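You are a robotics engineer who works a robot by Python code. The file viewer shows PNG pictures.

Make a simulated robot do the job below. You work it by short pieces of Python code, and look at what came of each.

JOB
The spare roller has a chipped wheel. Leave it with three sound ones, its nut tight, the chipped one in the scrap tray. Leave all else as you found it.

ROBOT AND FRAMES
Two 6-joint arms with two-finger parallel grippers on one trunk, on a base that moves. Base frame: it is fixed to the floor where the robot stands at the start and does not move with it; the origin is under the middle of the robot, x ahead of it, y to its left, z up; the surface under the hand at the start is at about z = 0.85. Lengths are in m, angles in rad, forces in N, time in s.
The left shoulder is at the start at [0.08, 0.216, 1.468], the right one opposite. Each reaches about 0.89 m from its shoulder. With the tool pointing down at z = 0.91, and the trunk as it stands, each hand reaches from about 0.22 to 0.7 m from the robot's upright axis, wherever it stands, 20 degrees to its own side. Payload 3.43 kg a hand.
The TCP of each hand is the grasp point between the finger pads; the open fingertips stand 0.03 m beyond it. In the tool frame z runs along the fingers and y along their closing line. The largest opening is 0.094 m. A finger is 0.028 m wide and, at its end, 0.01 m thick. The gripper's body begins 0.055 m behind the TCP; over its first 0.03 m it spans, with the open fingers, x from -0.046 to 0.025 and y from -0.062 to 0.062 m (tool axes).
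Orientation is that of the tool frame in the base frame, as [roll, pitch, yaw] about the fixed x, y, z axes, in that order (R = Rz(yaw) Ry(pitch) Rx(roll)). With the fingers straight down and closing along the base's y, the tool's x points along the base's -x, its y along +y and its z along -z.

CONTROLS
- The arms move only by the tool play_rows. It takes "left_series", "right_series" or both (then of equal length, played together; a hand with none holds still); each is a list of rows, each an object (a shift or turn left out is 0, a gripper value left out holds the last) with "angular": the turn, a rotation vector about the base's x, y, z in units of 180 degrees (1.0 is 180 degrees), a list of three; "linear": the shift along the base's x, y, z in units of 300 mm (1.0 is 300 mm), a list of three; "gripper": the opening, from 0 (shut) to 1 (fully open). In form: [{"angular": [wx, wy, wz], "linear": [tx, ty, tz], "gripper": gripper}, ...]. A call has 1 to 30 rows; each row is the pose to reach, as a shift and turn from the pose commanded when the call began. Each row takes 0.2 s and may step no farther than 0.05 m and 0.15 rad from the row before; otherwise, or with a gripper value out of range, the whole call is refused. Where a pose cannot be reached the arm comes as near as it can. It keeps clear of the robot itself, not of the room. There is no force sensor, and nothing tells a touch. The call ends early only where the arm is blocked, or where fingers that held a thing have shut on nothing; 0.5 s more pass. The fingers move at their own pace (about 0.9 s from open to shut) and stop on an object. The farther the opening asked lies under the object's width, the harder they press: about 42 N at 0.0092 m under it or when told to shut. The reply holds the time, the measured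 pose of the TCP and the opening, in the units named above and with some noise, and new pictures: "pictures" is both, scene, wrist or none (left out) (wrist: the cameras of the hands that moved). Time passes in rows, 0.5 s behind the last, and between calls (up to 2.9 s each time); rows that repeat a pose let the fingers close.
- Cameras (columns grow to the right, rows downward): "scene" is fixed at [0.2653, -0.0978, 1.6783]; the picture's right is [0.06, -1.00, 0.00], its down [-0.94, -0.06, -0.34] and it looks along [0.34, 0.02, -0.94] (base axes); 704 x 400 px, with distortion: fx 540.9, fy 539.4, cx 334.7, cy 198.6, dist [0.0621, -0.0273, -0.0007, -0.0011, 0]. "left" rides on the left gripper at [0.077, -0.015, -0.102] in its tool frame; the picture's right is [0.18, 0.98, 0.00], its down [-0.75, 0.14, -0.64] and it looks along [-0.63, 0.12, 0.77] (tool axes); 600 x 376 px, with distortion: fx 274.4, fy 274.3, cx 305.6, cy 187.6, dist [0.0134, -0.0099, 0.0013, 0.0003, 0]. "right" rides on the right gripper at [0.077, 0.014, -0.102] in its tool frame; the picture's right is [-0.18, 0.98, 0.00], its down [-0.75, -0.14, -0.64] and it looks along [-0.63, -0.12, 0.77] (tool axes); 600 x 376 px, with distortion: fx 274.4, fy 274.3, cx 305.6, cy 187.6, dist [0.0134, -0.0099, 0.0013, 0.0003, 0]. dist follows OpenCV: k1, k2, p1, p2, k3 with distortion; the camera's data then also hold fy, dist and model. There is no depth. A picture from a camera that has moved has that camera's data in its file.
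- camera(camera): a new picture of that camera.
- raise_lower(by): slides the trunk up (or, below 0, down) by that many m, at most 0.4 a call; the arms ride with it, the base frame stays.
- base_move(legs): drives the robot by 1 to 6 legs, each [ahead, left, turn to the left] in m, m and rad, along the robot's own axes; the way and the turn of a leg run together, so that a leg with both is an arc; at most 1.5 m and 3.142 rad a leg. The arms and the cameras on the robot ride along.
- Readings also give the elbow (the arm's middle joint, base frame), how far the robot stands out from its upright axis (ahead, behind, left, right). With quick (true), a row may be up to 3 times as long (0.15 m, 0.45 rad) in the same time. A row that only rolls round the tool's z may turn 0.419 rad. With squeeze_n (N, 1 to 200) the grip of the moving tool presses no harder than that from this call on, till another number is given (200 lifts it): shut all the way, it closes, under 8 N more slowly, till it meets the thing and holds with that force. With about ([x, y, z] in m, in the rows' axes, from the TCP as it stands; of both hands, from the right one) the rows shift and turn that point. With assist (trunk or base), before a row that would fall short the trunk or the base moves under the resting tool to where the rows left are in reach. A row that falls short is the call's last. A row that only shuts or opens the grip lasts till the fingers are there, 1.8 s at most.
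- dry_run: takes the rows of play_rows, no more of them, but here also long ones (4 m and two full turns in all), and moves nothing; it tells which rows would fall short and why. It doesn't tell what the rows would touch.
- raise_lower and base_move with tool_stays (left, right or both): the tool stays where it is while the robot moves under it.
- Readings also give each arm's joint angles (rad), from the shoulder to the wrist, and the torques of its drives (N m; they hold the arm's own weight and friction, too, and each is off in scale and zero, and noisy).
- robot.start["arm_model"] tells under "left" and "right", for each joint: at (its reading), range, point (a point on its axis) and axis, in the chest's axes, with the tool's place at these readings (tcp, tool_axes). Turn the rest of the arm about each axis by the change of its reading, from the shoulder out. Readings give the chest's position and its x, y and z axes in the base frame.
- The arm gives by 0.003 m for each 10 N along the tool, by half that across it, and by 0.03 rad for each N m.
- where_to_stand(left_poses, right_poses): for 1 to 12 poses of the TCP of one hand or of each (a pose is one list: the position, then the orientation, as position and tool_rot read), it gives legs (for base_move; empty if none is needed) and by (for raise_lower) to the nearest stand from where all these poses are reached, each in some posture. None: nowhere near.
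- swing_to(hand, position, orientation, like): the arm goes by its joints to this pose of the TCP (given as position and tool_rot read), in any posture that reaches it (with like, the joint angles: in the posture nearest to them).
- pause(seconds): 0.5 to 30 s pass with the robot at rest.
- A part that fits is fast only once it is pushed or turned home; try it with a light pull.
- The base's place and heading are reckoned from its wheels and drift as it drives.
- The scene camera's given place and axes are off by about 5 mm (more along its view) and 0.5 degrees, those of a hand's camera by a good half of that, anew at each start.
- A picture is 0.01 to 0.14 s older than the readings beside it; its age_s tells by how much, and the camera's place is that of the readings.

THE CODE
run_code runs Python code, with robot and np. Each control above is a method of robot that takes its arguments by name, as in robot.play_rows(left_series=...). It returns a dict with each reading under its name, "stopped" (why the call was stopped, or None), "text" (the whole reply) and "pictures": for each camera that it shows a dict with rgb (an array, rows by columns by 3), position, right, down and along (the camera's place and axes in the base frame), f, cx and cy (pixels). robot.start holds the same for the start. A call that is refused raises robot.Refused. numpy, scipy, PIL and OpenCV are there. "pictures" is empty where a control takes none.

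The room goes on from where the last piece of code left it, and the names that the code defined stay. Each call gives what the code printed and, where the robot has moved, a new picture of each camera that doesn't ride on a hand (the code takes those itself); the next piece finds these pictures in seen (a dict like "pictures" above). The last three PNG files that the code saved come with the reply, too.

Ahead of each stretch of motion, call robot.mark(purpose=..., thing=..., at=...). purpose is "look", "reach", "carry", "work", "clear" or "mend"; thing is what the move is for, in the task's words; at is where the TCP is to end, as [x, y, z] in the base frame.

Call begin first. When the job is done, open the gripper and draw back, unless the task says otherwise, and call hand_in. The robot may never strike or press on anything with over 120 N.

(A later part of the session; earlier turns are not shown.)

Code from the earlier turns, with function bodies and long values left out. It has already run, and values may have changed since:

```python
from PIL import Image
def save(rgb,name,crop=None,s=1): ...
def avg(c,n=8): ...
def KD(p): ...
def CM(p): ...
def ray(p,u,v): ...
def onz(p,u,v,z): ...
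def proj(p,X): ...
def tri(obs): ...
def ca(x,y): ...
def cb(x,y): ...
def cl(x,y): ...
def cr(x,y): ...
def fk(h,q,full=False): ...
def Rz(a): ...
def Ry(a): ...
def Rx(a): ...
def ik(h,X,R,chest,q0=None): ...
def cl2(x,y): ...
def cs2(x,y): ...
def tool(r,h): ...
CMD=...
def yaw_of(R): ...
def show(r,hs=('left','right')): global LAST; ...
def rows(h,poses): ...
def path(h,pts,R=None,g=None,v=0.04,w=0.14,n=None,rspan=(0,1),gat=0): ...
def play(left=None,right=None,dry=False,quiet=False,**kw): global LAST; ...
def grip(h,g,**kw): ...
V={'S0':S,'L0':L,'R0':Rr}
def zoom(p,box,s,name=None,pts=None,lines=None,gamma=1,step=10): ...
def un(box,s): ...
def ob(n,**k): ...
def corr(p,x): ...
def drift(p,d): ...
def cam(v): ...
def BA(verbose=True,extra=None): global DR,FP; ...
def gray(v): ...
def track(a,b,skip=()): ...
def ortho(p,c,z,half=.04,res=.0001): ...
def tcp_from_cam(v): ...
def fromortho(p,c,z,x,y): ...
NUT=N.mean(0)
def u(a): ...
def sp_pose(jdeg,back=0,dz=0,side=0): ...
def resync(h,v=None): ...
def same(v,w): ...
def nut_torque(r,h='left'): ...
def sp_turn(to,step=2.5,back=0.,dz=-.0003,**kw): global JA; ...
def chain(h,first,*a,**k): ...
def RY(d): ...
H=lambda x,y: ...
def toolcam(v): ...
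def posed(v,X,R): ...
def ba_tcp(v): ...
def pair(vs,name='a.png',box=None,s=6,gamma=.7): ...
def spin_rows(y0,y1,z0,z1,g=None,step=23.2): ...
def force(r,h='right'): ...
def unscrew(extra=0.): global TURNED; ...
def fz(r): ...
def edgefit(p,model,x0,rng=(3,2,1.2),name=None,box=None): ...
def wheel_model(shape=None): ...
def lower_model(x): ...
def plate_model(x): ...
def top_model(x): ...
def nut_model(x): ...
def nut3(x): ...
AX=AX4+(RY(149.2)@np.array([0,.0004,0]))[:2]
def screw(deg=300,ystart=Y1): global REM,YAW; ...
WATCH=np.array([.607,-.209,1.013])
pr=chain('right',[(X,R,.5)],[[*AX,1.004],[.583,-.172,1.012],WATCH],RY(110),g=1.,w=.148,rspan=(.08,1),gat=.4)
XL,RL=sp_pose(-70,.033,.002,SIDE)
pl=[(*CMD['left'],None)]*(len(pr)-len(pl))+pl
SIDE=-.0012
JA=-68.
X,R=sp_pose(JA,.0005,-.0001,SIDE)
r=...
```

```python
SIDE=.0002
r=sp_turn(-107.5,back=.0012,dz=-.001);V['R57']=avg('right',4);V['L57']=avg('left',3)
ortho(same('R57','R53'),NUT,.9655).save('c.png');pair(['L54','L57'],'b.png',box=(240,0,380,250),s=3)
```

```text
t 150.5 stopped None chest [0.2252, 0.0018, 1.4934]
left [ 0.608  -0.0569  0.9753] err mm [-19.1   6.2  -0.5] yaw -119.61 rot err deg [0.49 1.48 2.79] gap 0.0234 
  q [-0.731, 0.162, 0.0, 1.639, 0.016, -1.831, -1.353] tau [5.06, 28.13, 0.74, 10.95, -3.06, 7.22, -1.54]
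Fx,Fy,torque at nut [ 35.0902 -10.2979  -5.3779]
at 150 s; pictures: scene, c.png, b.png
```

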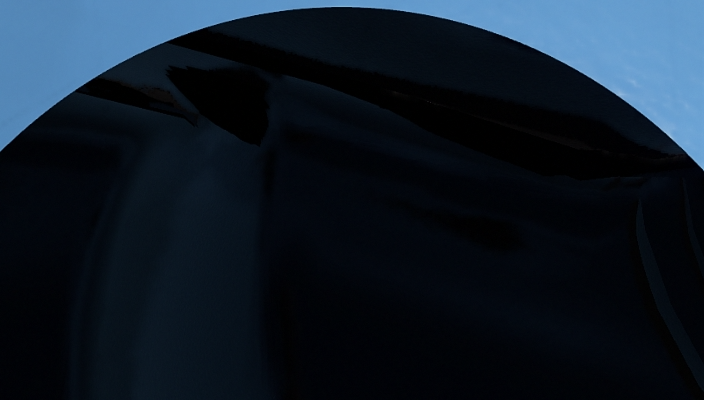

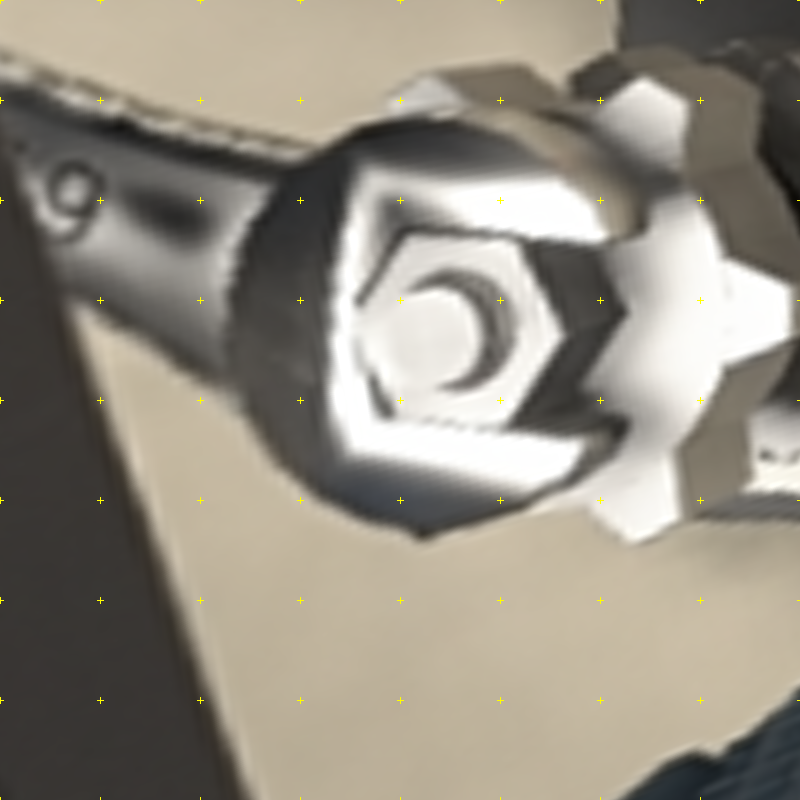

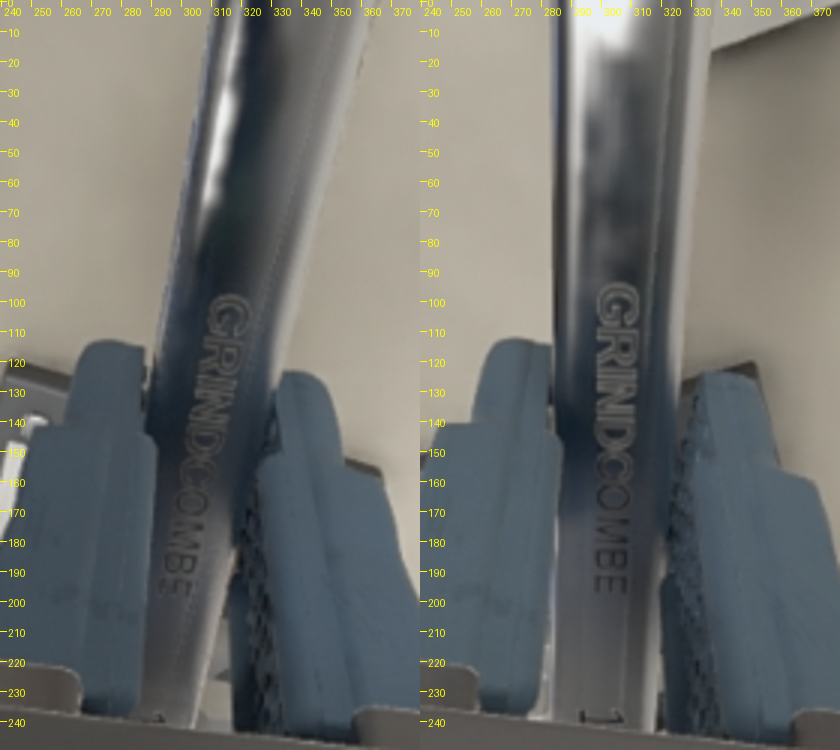

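```python
SIDE=-.001
robot.mark(purpose='clear',thing='spanner off the nut',at=sp_pose(-95,.033,.002,SIDE)[0].tolist())
r=sp_turn(-95.3,back=.002,dz=-.0007);V['R58']=avg('right',4);V['L58']=avg('left',3)
ortho(same('R58','R53'),NUT,.9655).save('c.png');pair(['L54','L58'],'b.png',box=(240,0,380,250),s=3)
```

```text
t 151.9 stopped None chest [0.2353, 0.0006, 1.493]
left [ 0.6053 -0.0531  0.9757] err mm [ 0.5 -0.4 -0.4] yaw -110.33 rot err deg [ 0.13 -0.15 -0.13] gap 0.0189 
  q [-0.747, 0.117, 0.0, 1.707, -0.002, -1.826, -1.178] tau [-0.27, 12.27, 0.86, 6.85, -0.04, -0.16, -0.13]
Fx,Fy,torque at nut [-0.3323  0.3638 -0.0337]
at 152 s; pictures: scene, c.png, b.png
```

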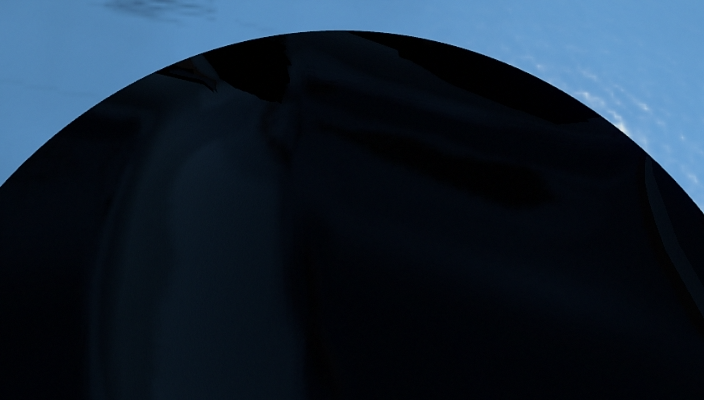

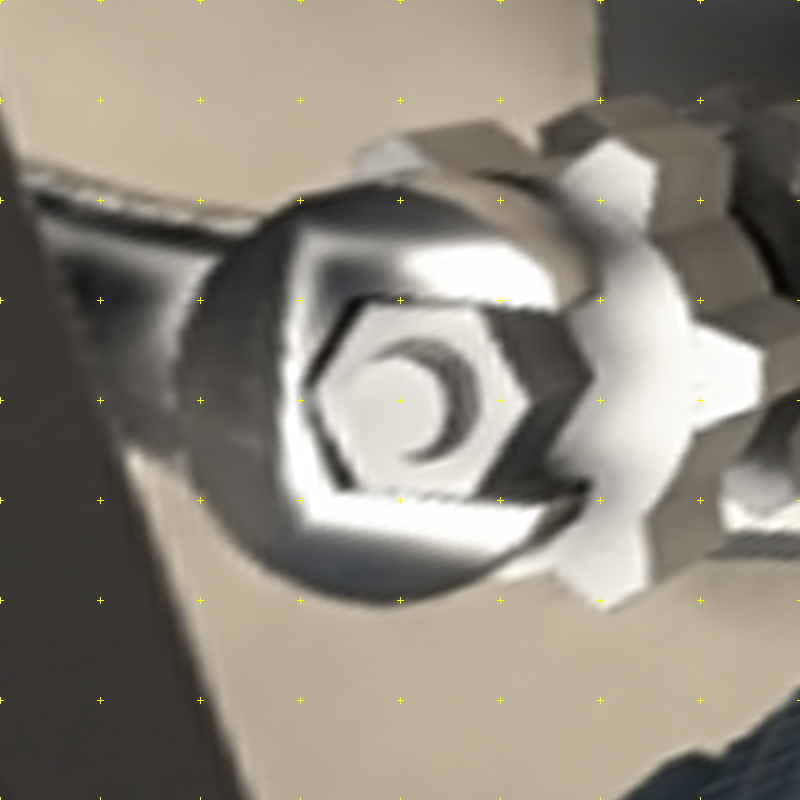

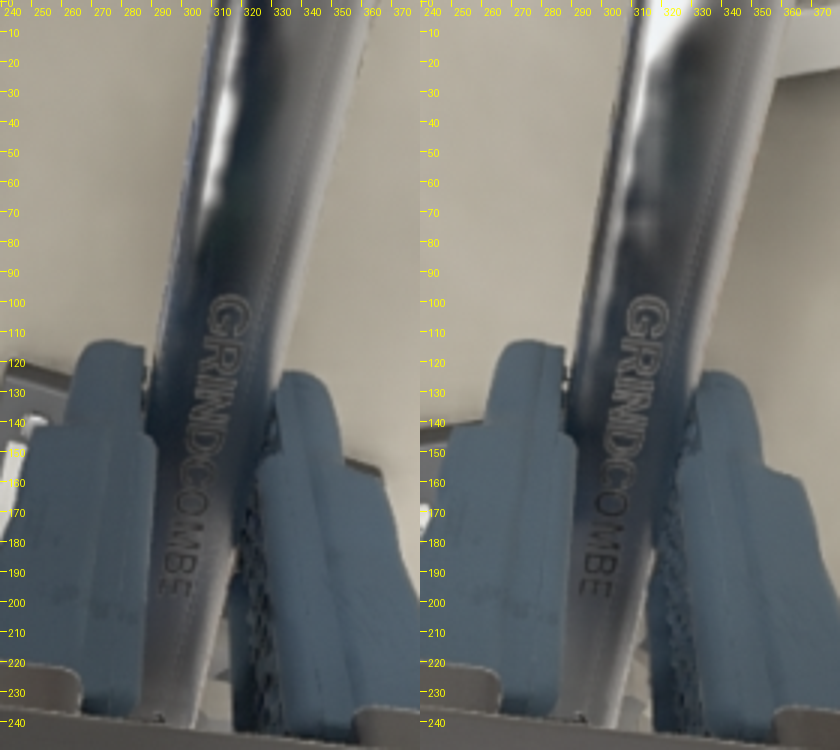

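```python
X,R=CMD['left'];d=-u(np.radians(-93.8))
pl=[(X+d*b+[0,0,dz],R,None) for b,dz in ((.003,.0003),(.009,.001),(.018,.002),(.030,.003),(.046,.004))]
G2=np.array([.653,.040,.8815]);R2=RY(-91.8)
pl=chain('left',pl,[[.645,.034,.962],G2+[0,0,.03],G2+[0,0,.008]],R2,v=.025,rspan=(0,.7))
pl+=[(G2+[0,0,.003],R2,None),(G2,R2,None)]
play(pl,dry=True)
robot.mark(purpose='carry',thing='spanner back to its rests',at=G2.tolist())
r=play(pl)
V['R59']=avg('right',6);V['L59']=avg('left',3)
ortho(same('R59','R53'),NUT,.9655).save('c.png');pair(['L7','L59'],'b.png',box=(220,0,400,250),s=3);save(V['R59']['rgb'],'a.png',s=2)
```

```text
15 rows every row is in reach
t 155.3 stopped None chest [0.2348, 0.0007, 1.493]
left [0.6514 0.04   0.8808] err mm [-1.6  0.  -0.7] yaw -91.94 rot err deg [ 0.16 -0.27 -0.14] gap 0.0189 
  q [-0.48, 0.075, 0.0, 1.459, -0.003, -1.532, -1.122] tau [-0.32, 11.08, 0.99, 5.95, -0.08, 0.06, -0.07]
at 155 s; pictures: scene, c.png, b.png, a.png
```

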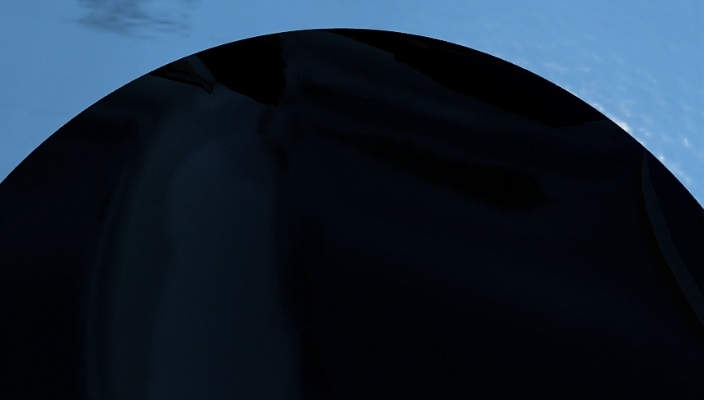

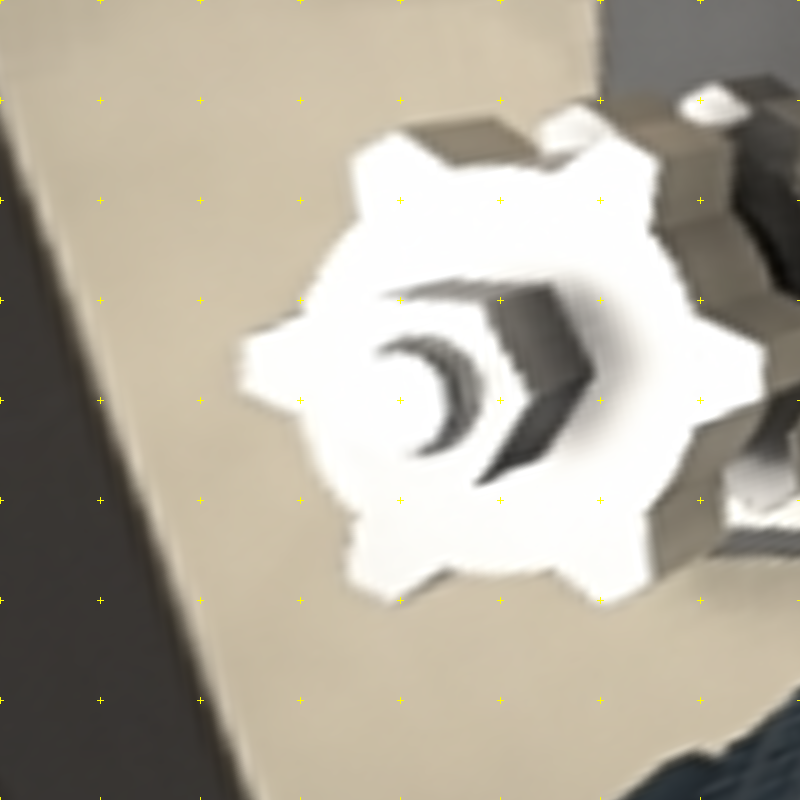

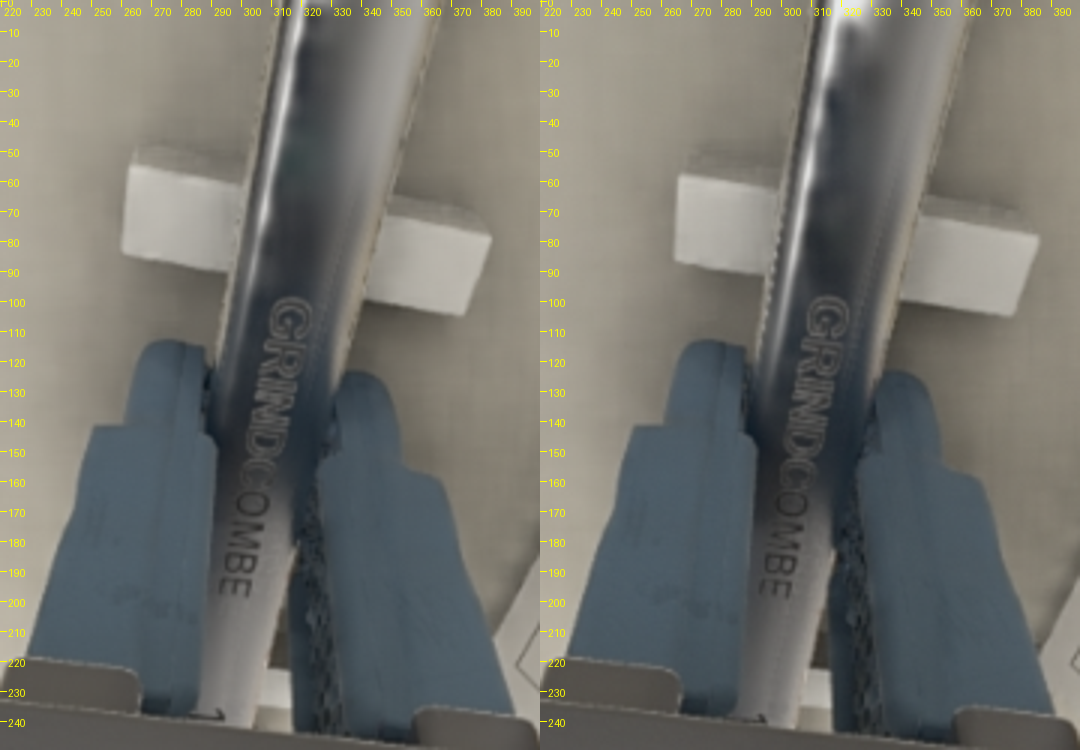

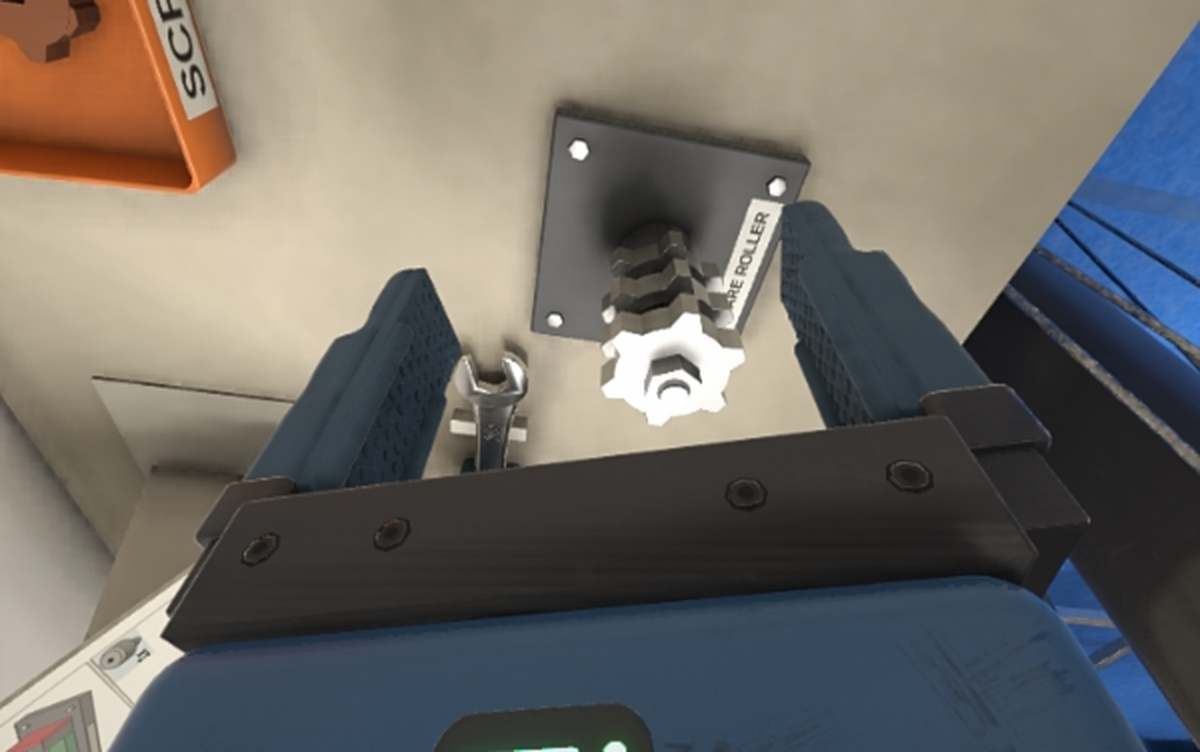

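```python
robot.mark(purpose='clear',thing='spanner',at=[.41,.05,1.01])
X,R=CMD['left']
r=grip('left',.45,quiet=True)
pl=path('left',[X+[0,0,.04],[.64,.05,1.01]],g=1.,v=.03,gat=.5)
pr=path('right',[[.62,-.30,1.015]],n=len(pl))
r=play(pl,pr)
V['L60']=avg('left',3)
if not r['stopped']:
    r=robot.base_move(legs=[[-.23,0,0]]);print(r['stopped'],r['robot x, y, heading'],r['left_finger_gap'],r['right_finger_gap'])
V['S61']=avg('scene',6)
im=Image.new('RGB',(1408,1600));im.paste(zoom(V['S0'],(0,0,704,400),2,step=100),(0,0));im.paste(zoom(V['S61'],(0,0,704,400),2,step=100),(0,800));im.save('a.png')
pair(['S0','S61'],'b.png',box=(340,140,440,250),s=7,gamma=1);save(V['L60']['rgb'],'c.png')
```

```text
t 157.8 stopped None chest [0.2349, 0.0007, 1.493]
left [0.6418 0.0503 1.0106] err mm [1.8 0.3 0.6] yaw -91.76 rot err deg [ 0.05 -0.15  0.04] gap 0.0934 
  q [-0.471, 0.054, 0.0, 1.892, -0.003, -1.944, -1.133] tau [-0.27, 10.81, 0.57, 6.23, -0.09, -0.1, -0.06]
right [ 0.6185 -0.3     1.015 ] err mm [-1.5  0.   0. ] yaw 109.93 rot err deg [-0.09  0.07 -0.07] gap 0.0937 
  q [0.269, -0.075, 0.0, 2.051, 0.0, -1.976, -2.189] tau [-0.13, 8.26, -1.11, 6.84, -0.19, -0.04, 0.0]
None [0.0095, 0.0007, -0.004] 0.0934 0.0937
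at 160 s; pictures: scene, a.png, b.png, c.png
```

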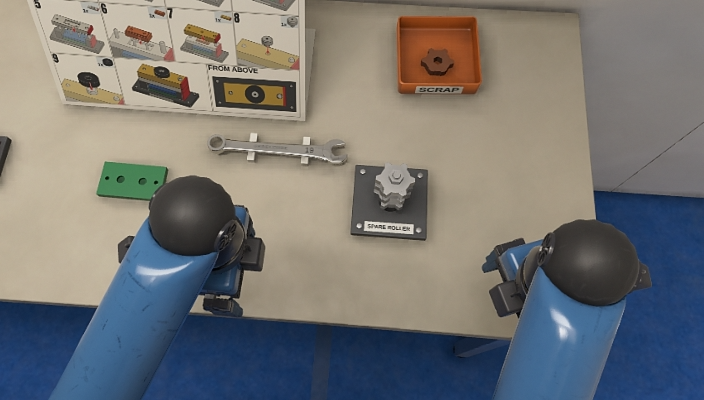

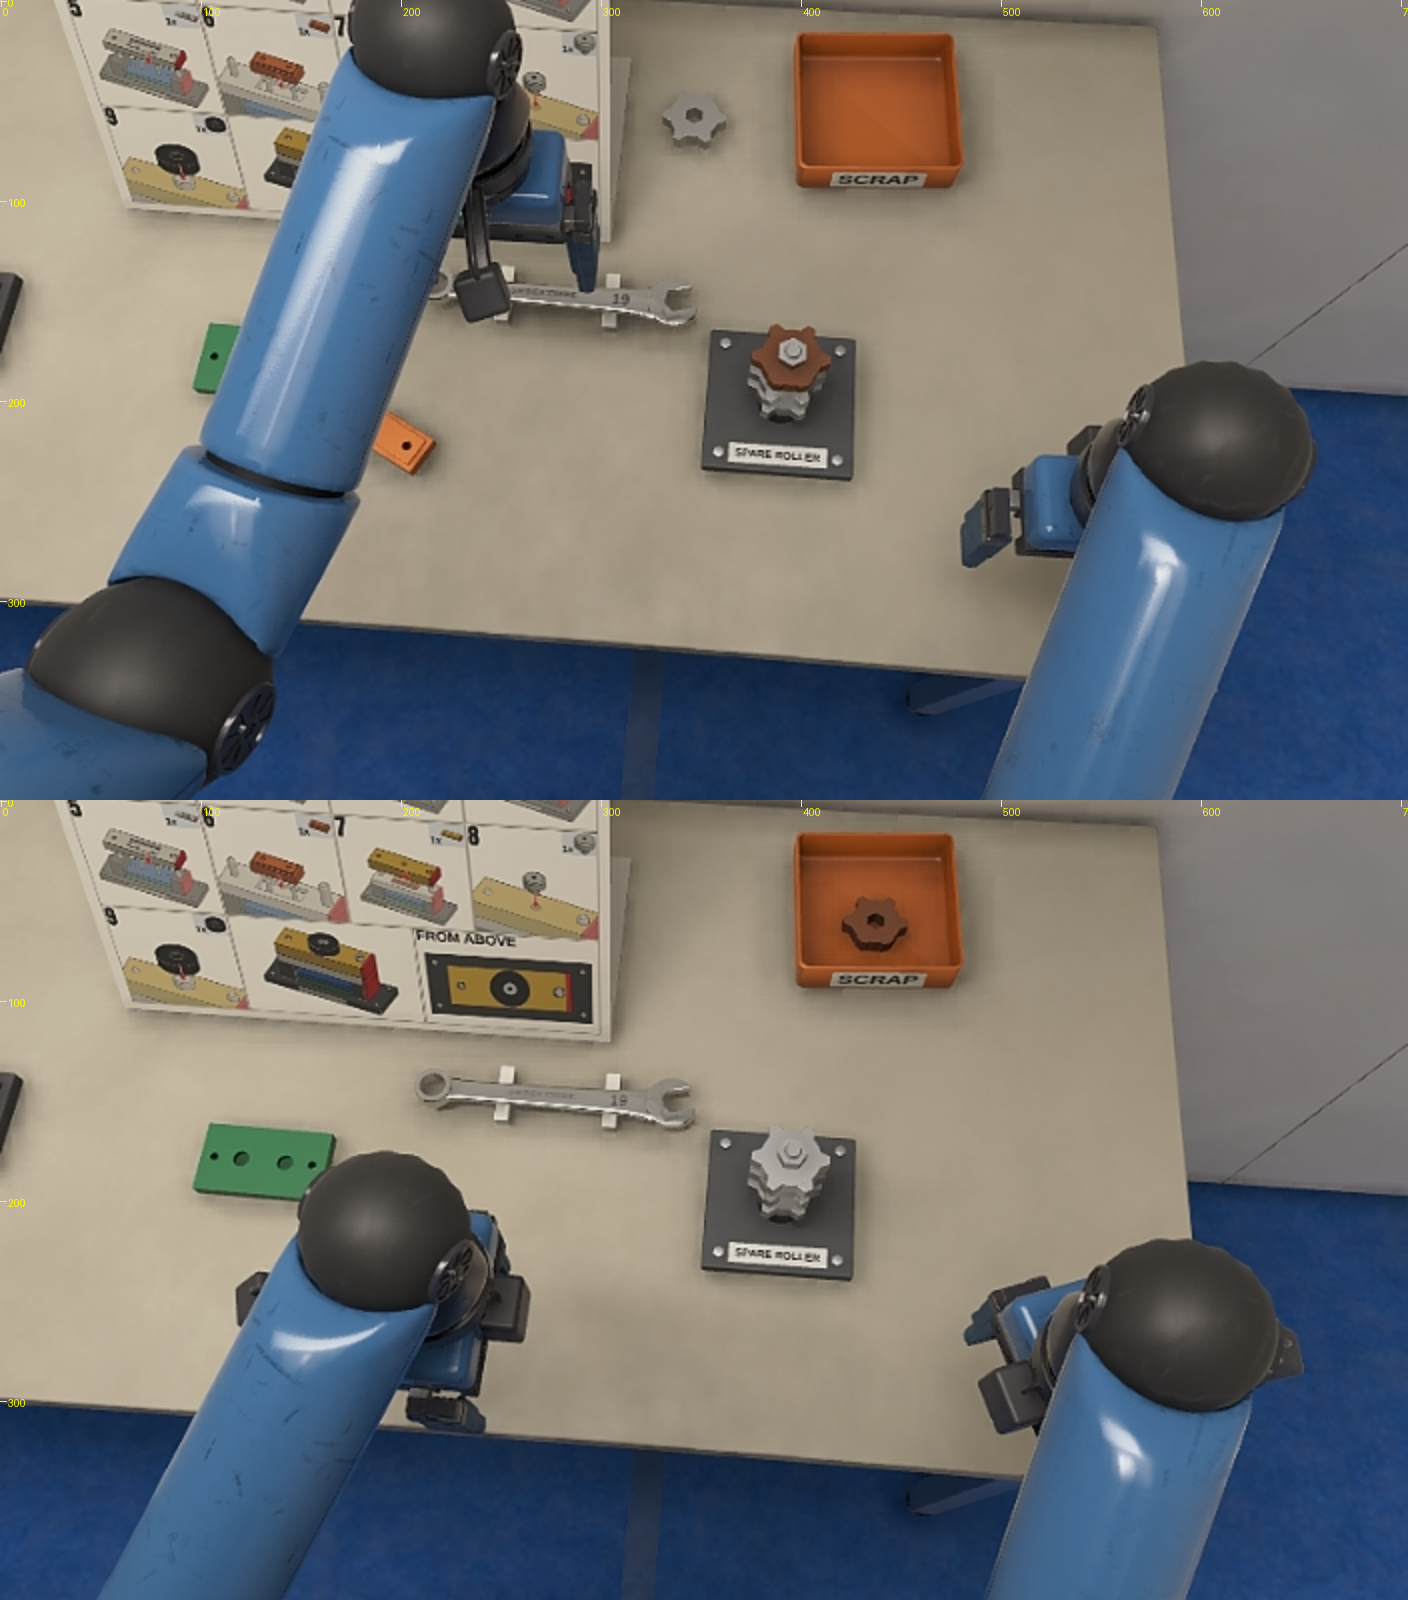

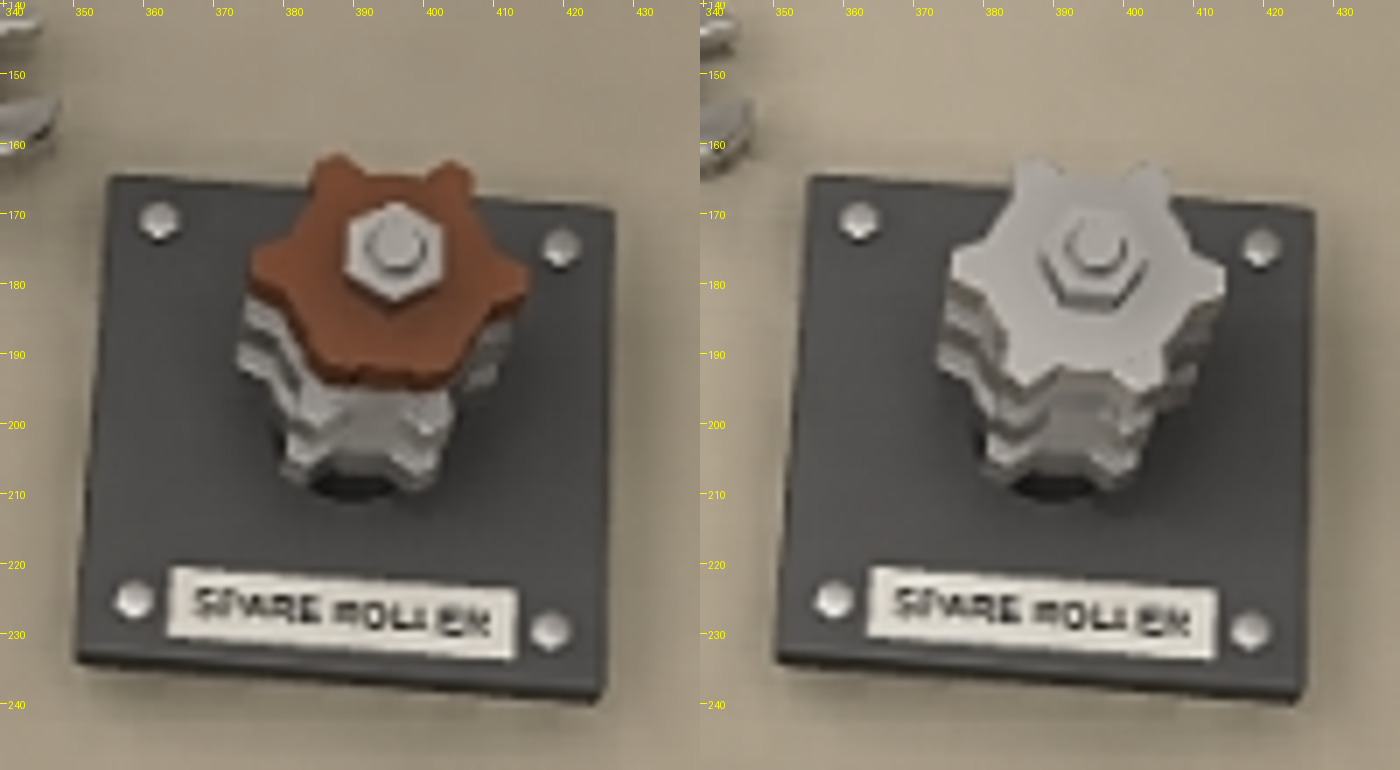

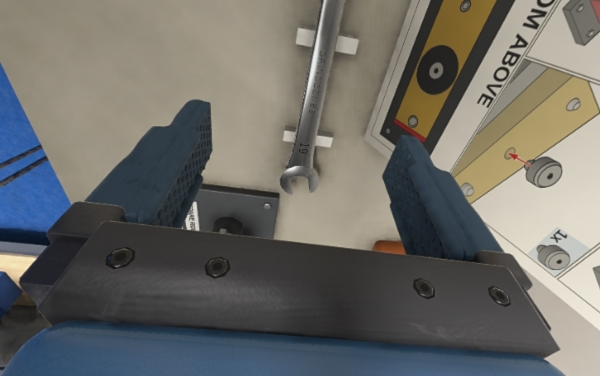

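Request:
hand_in()

```text
Handed in.
```

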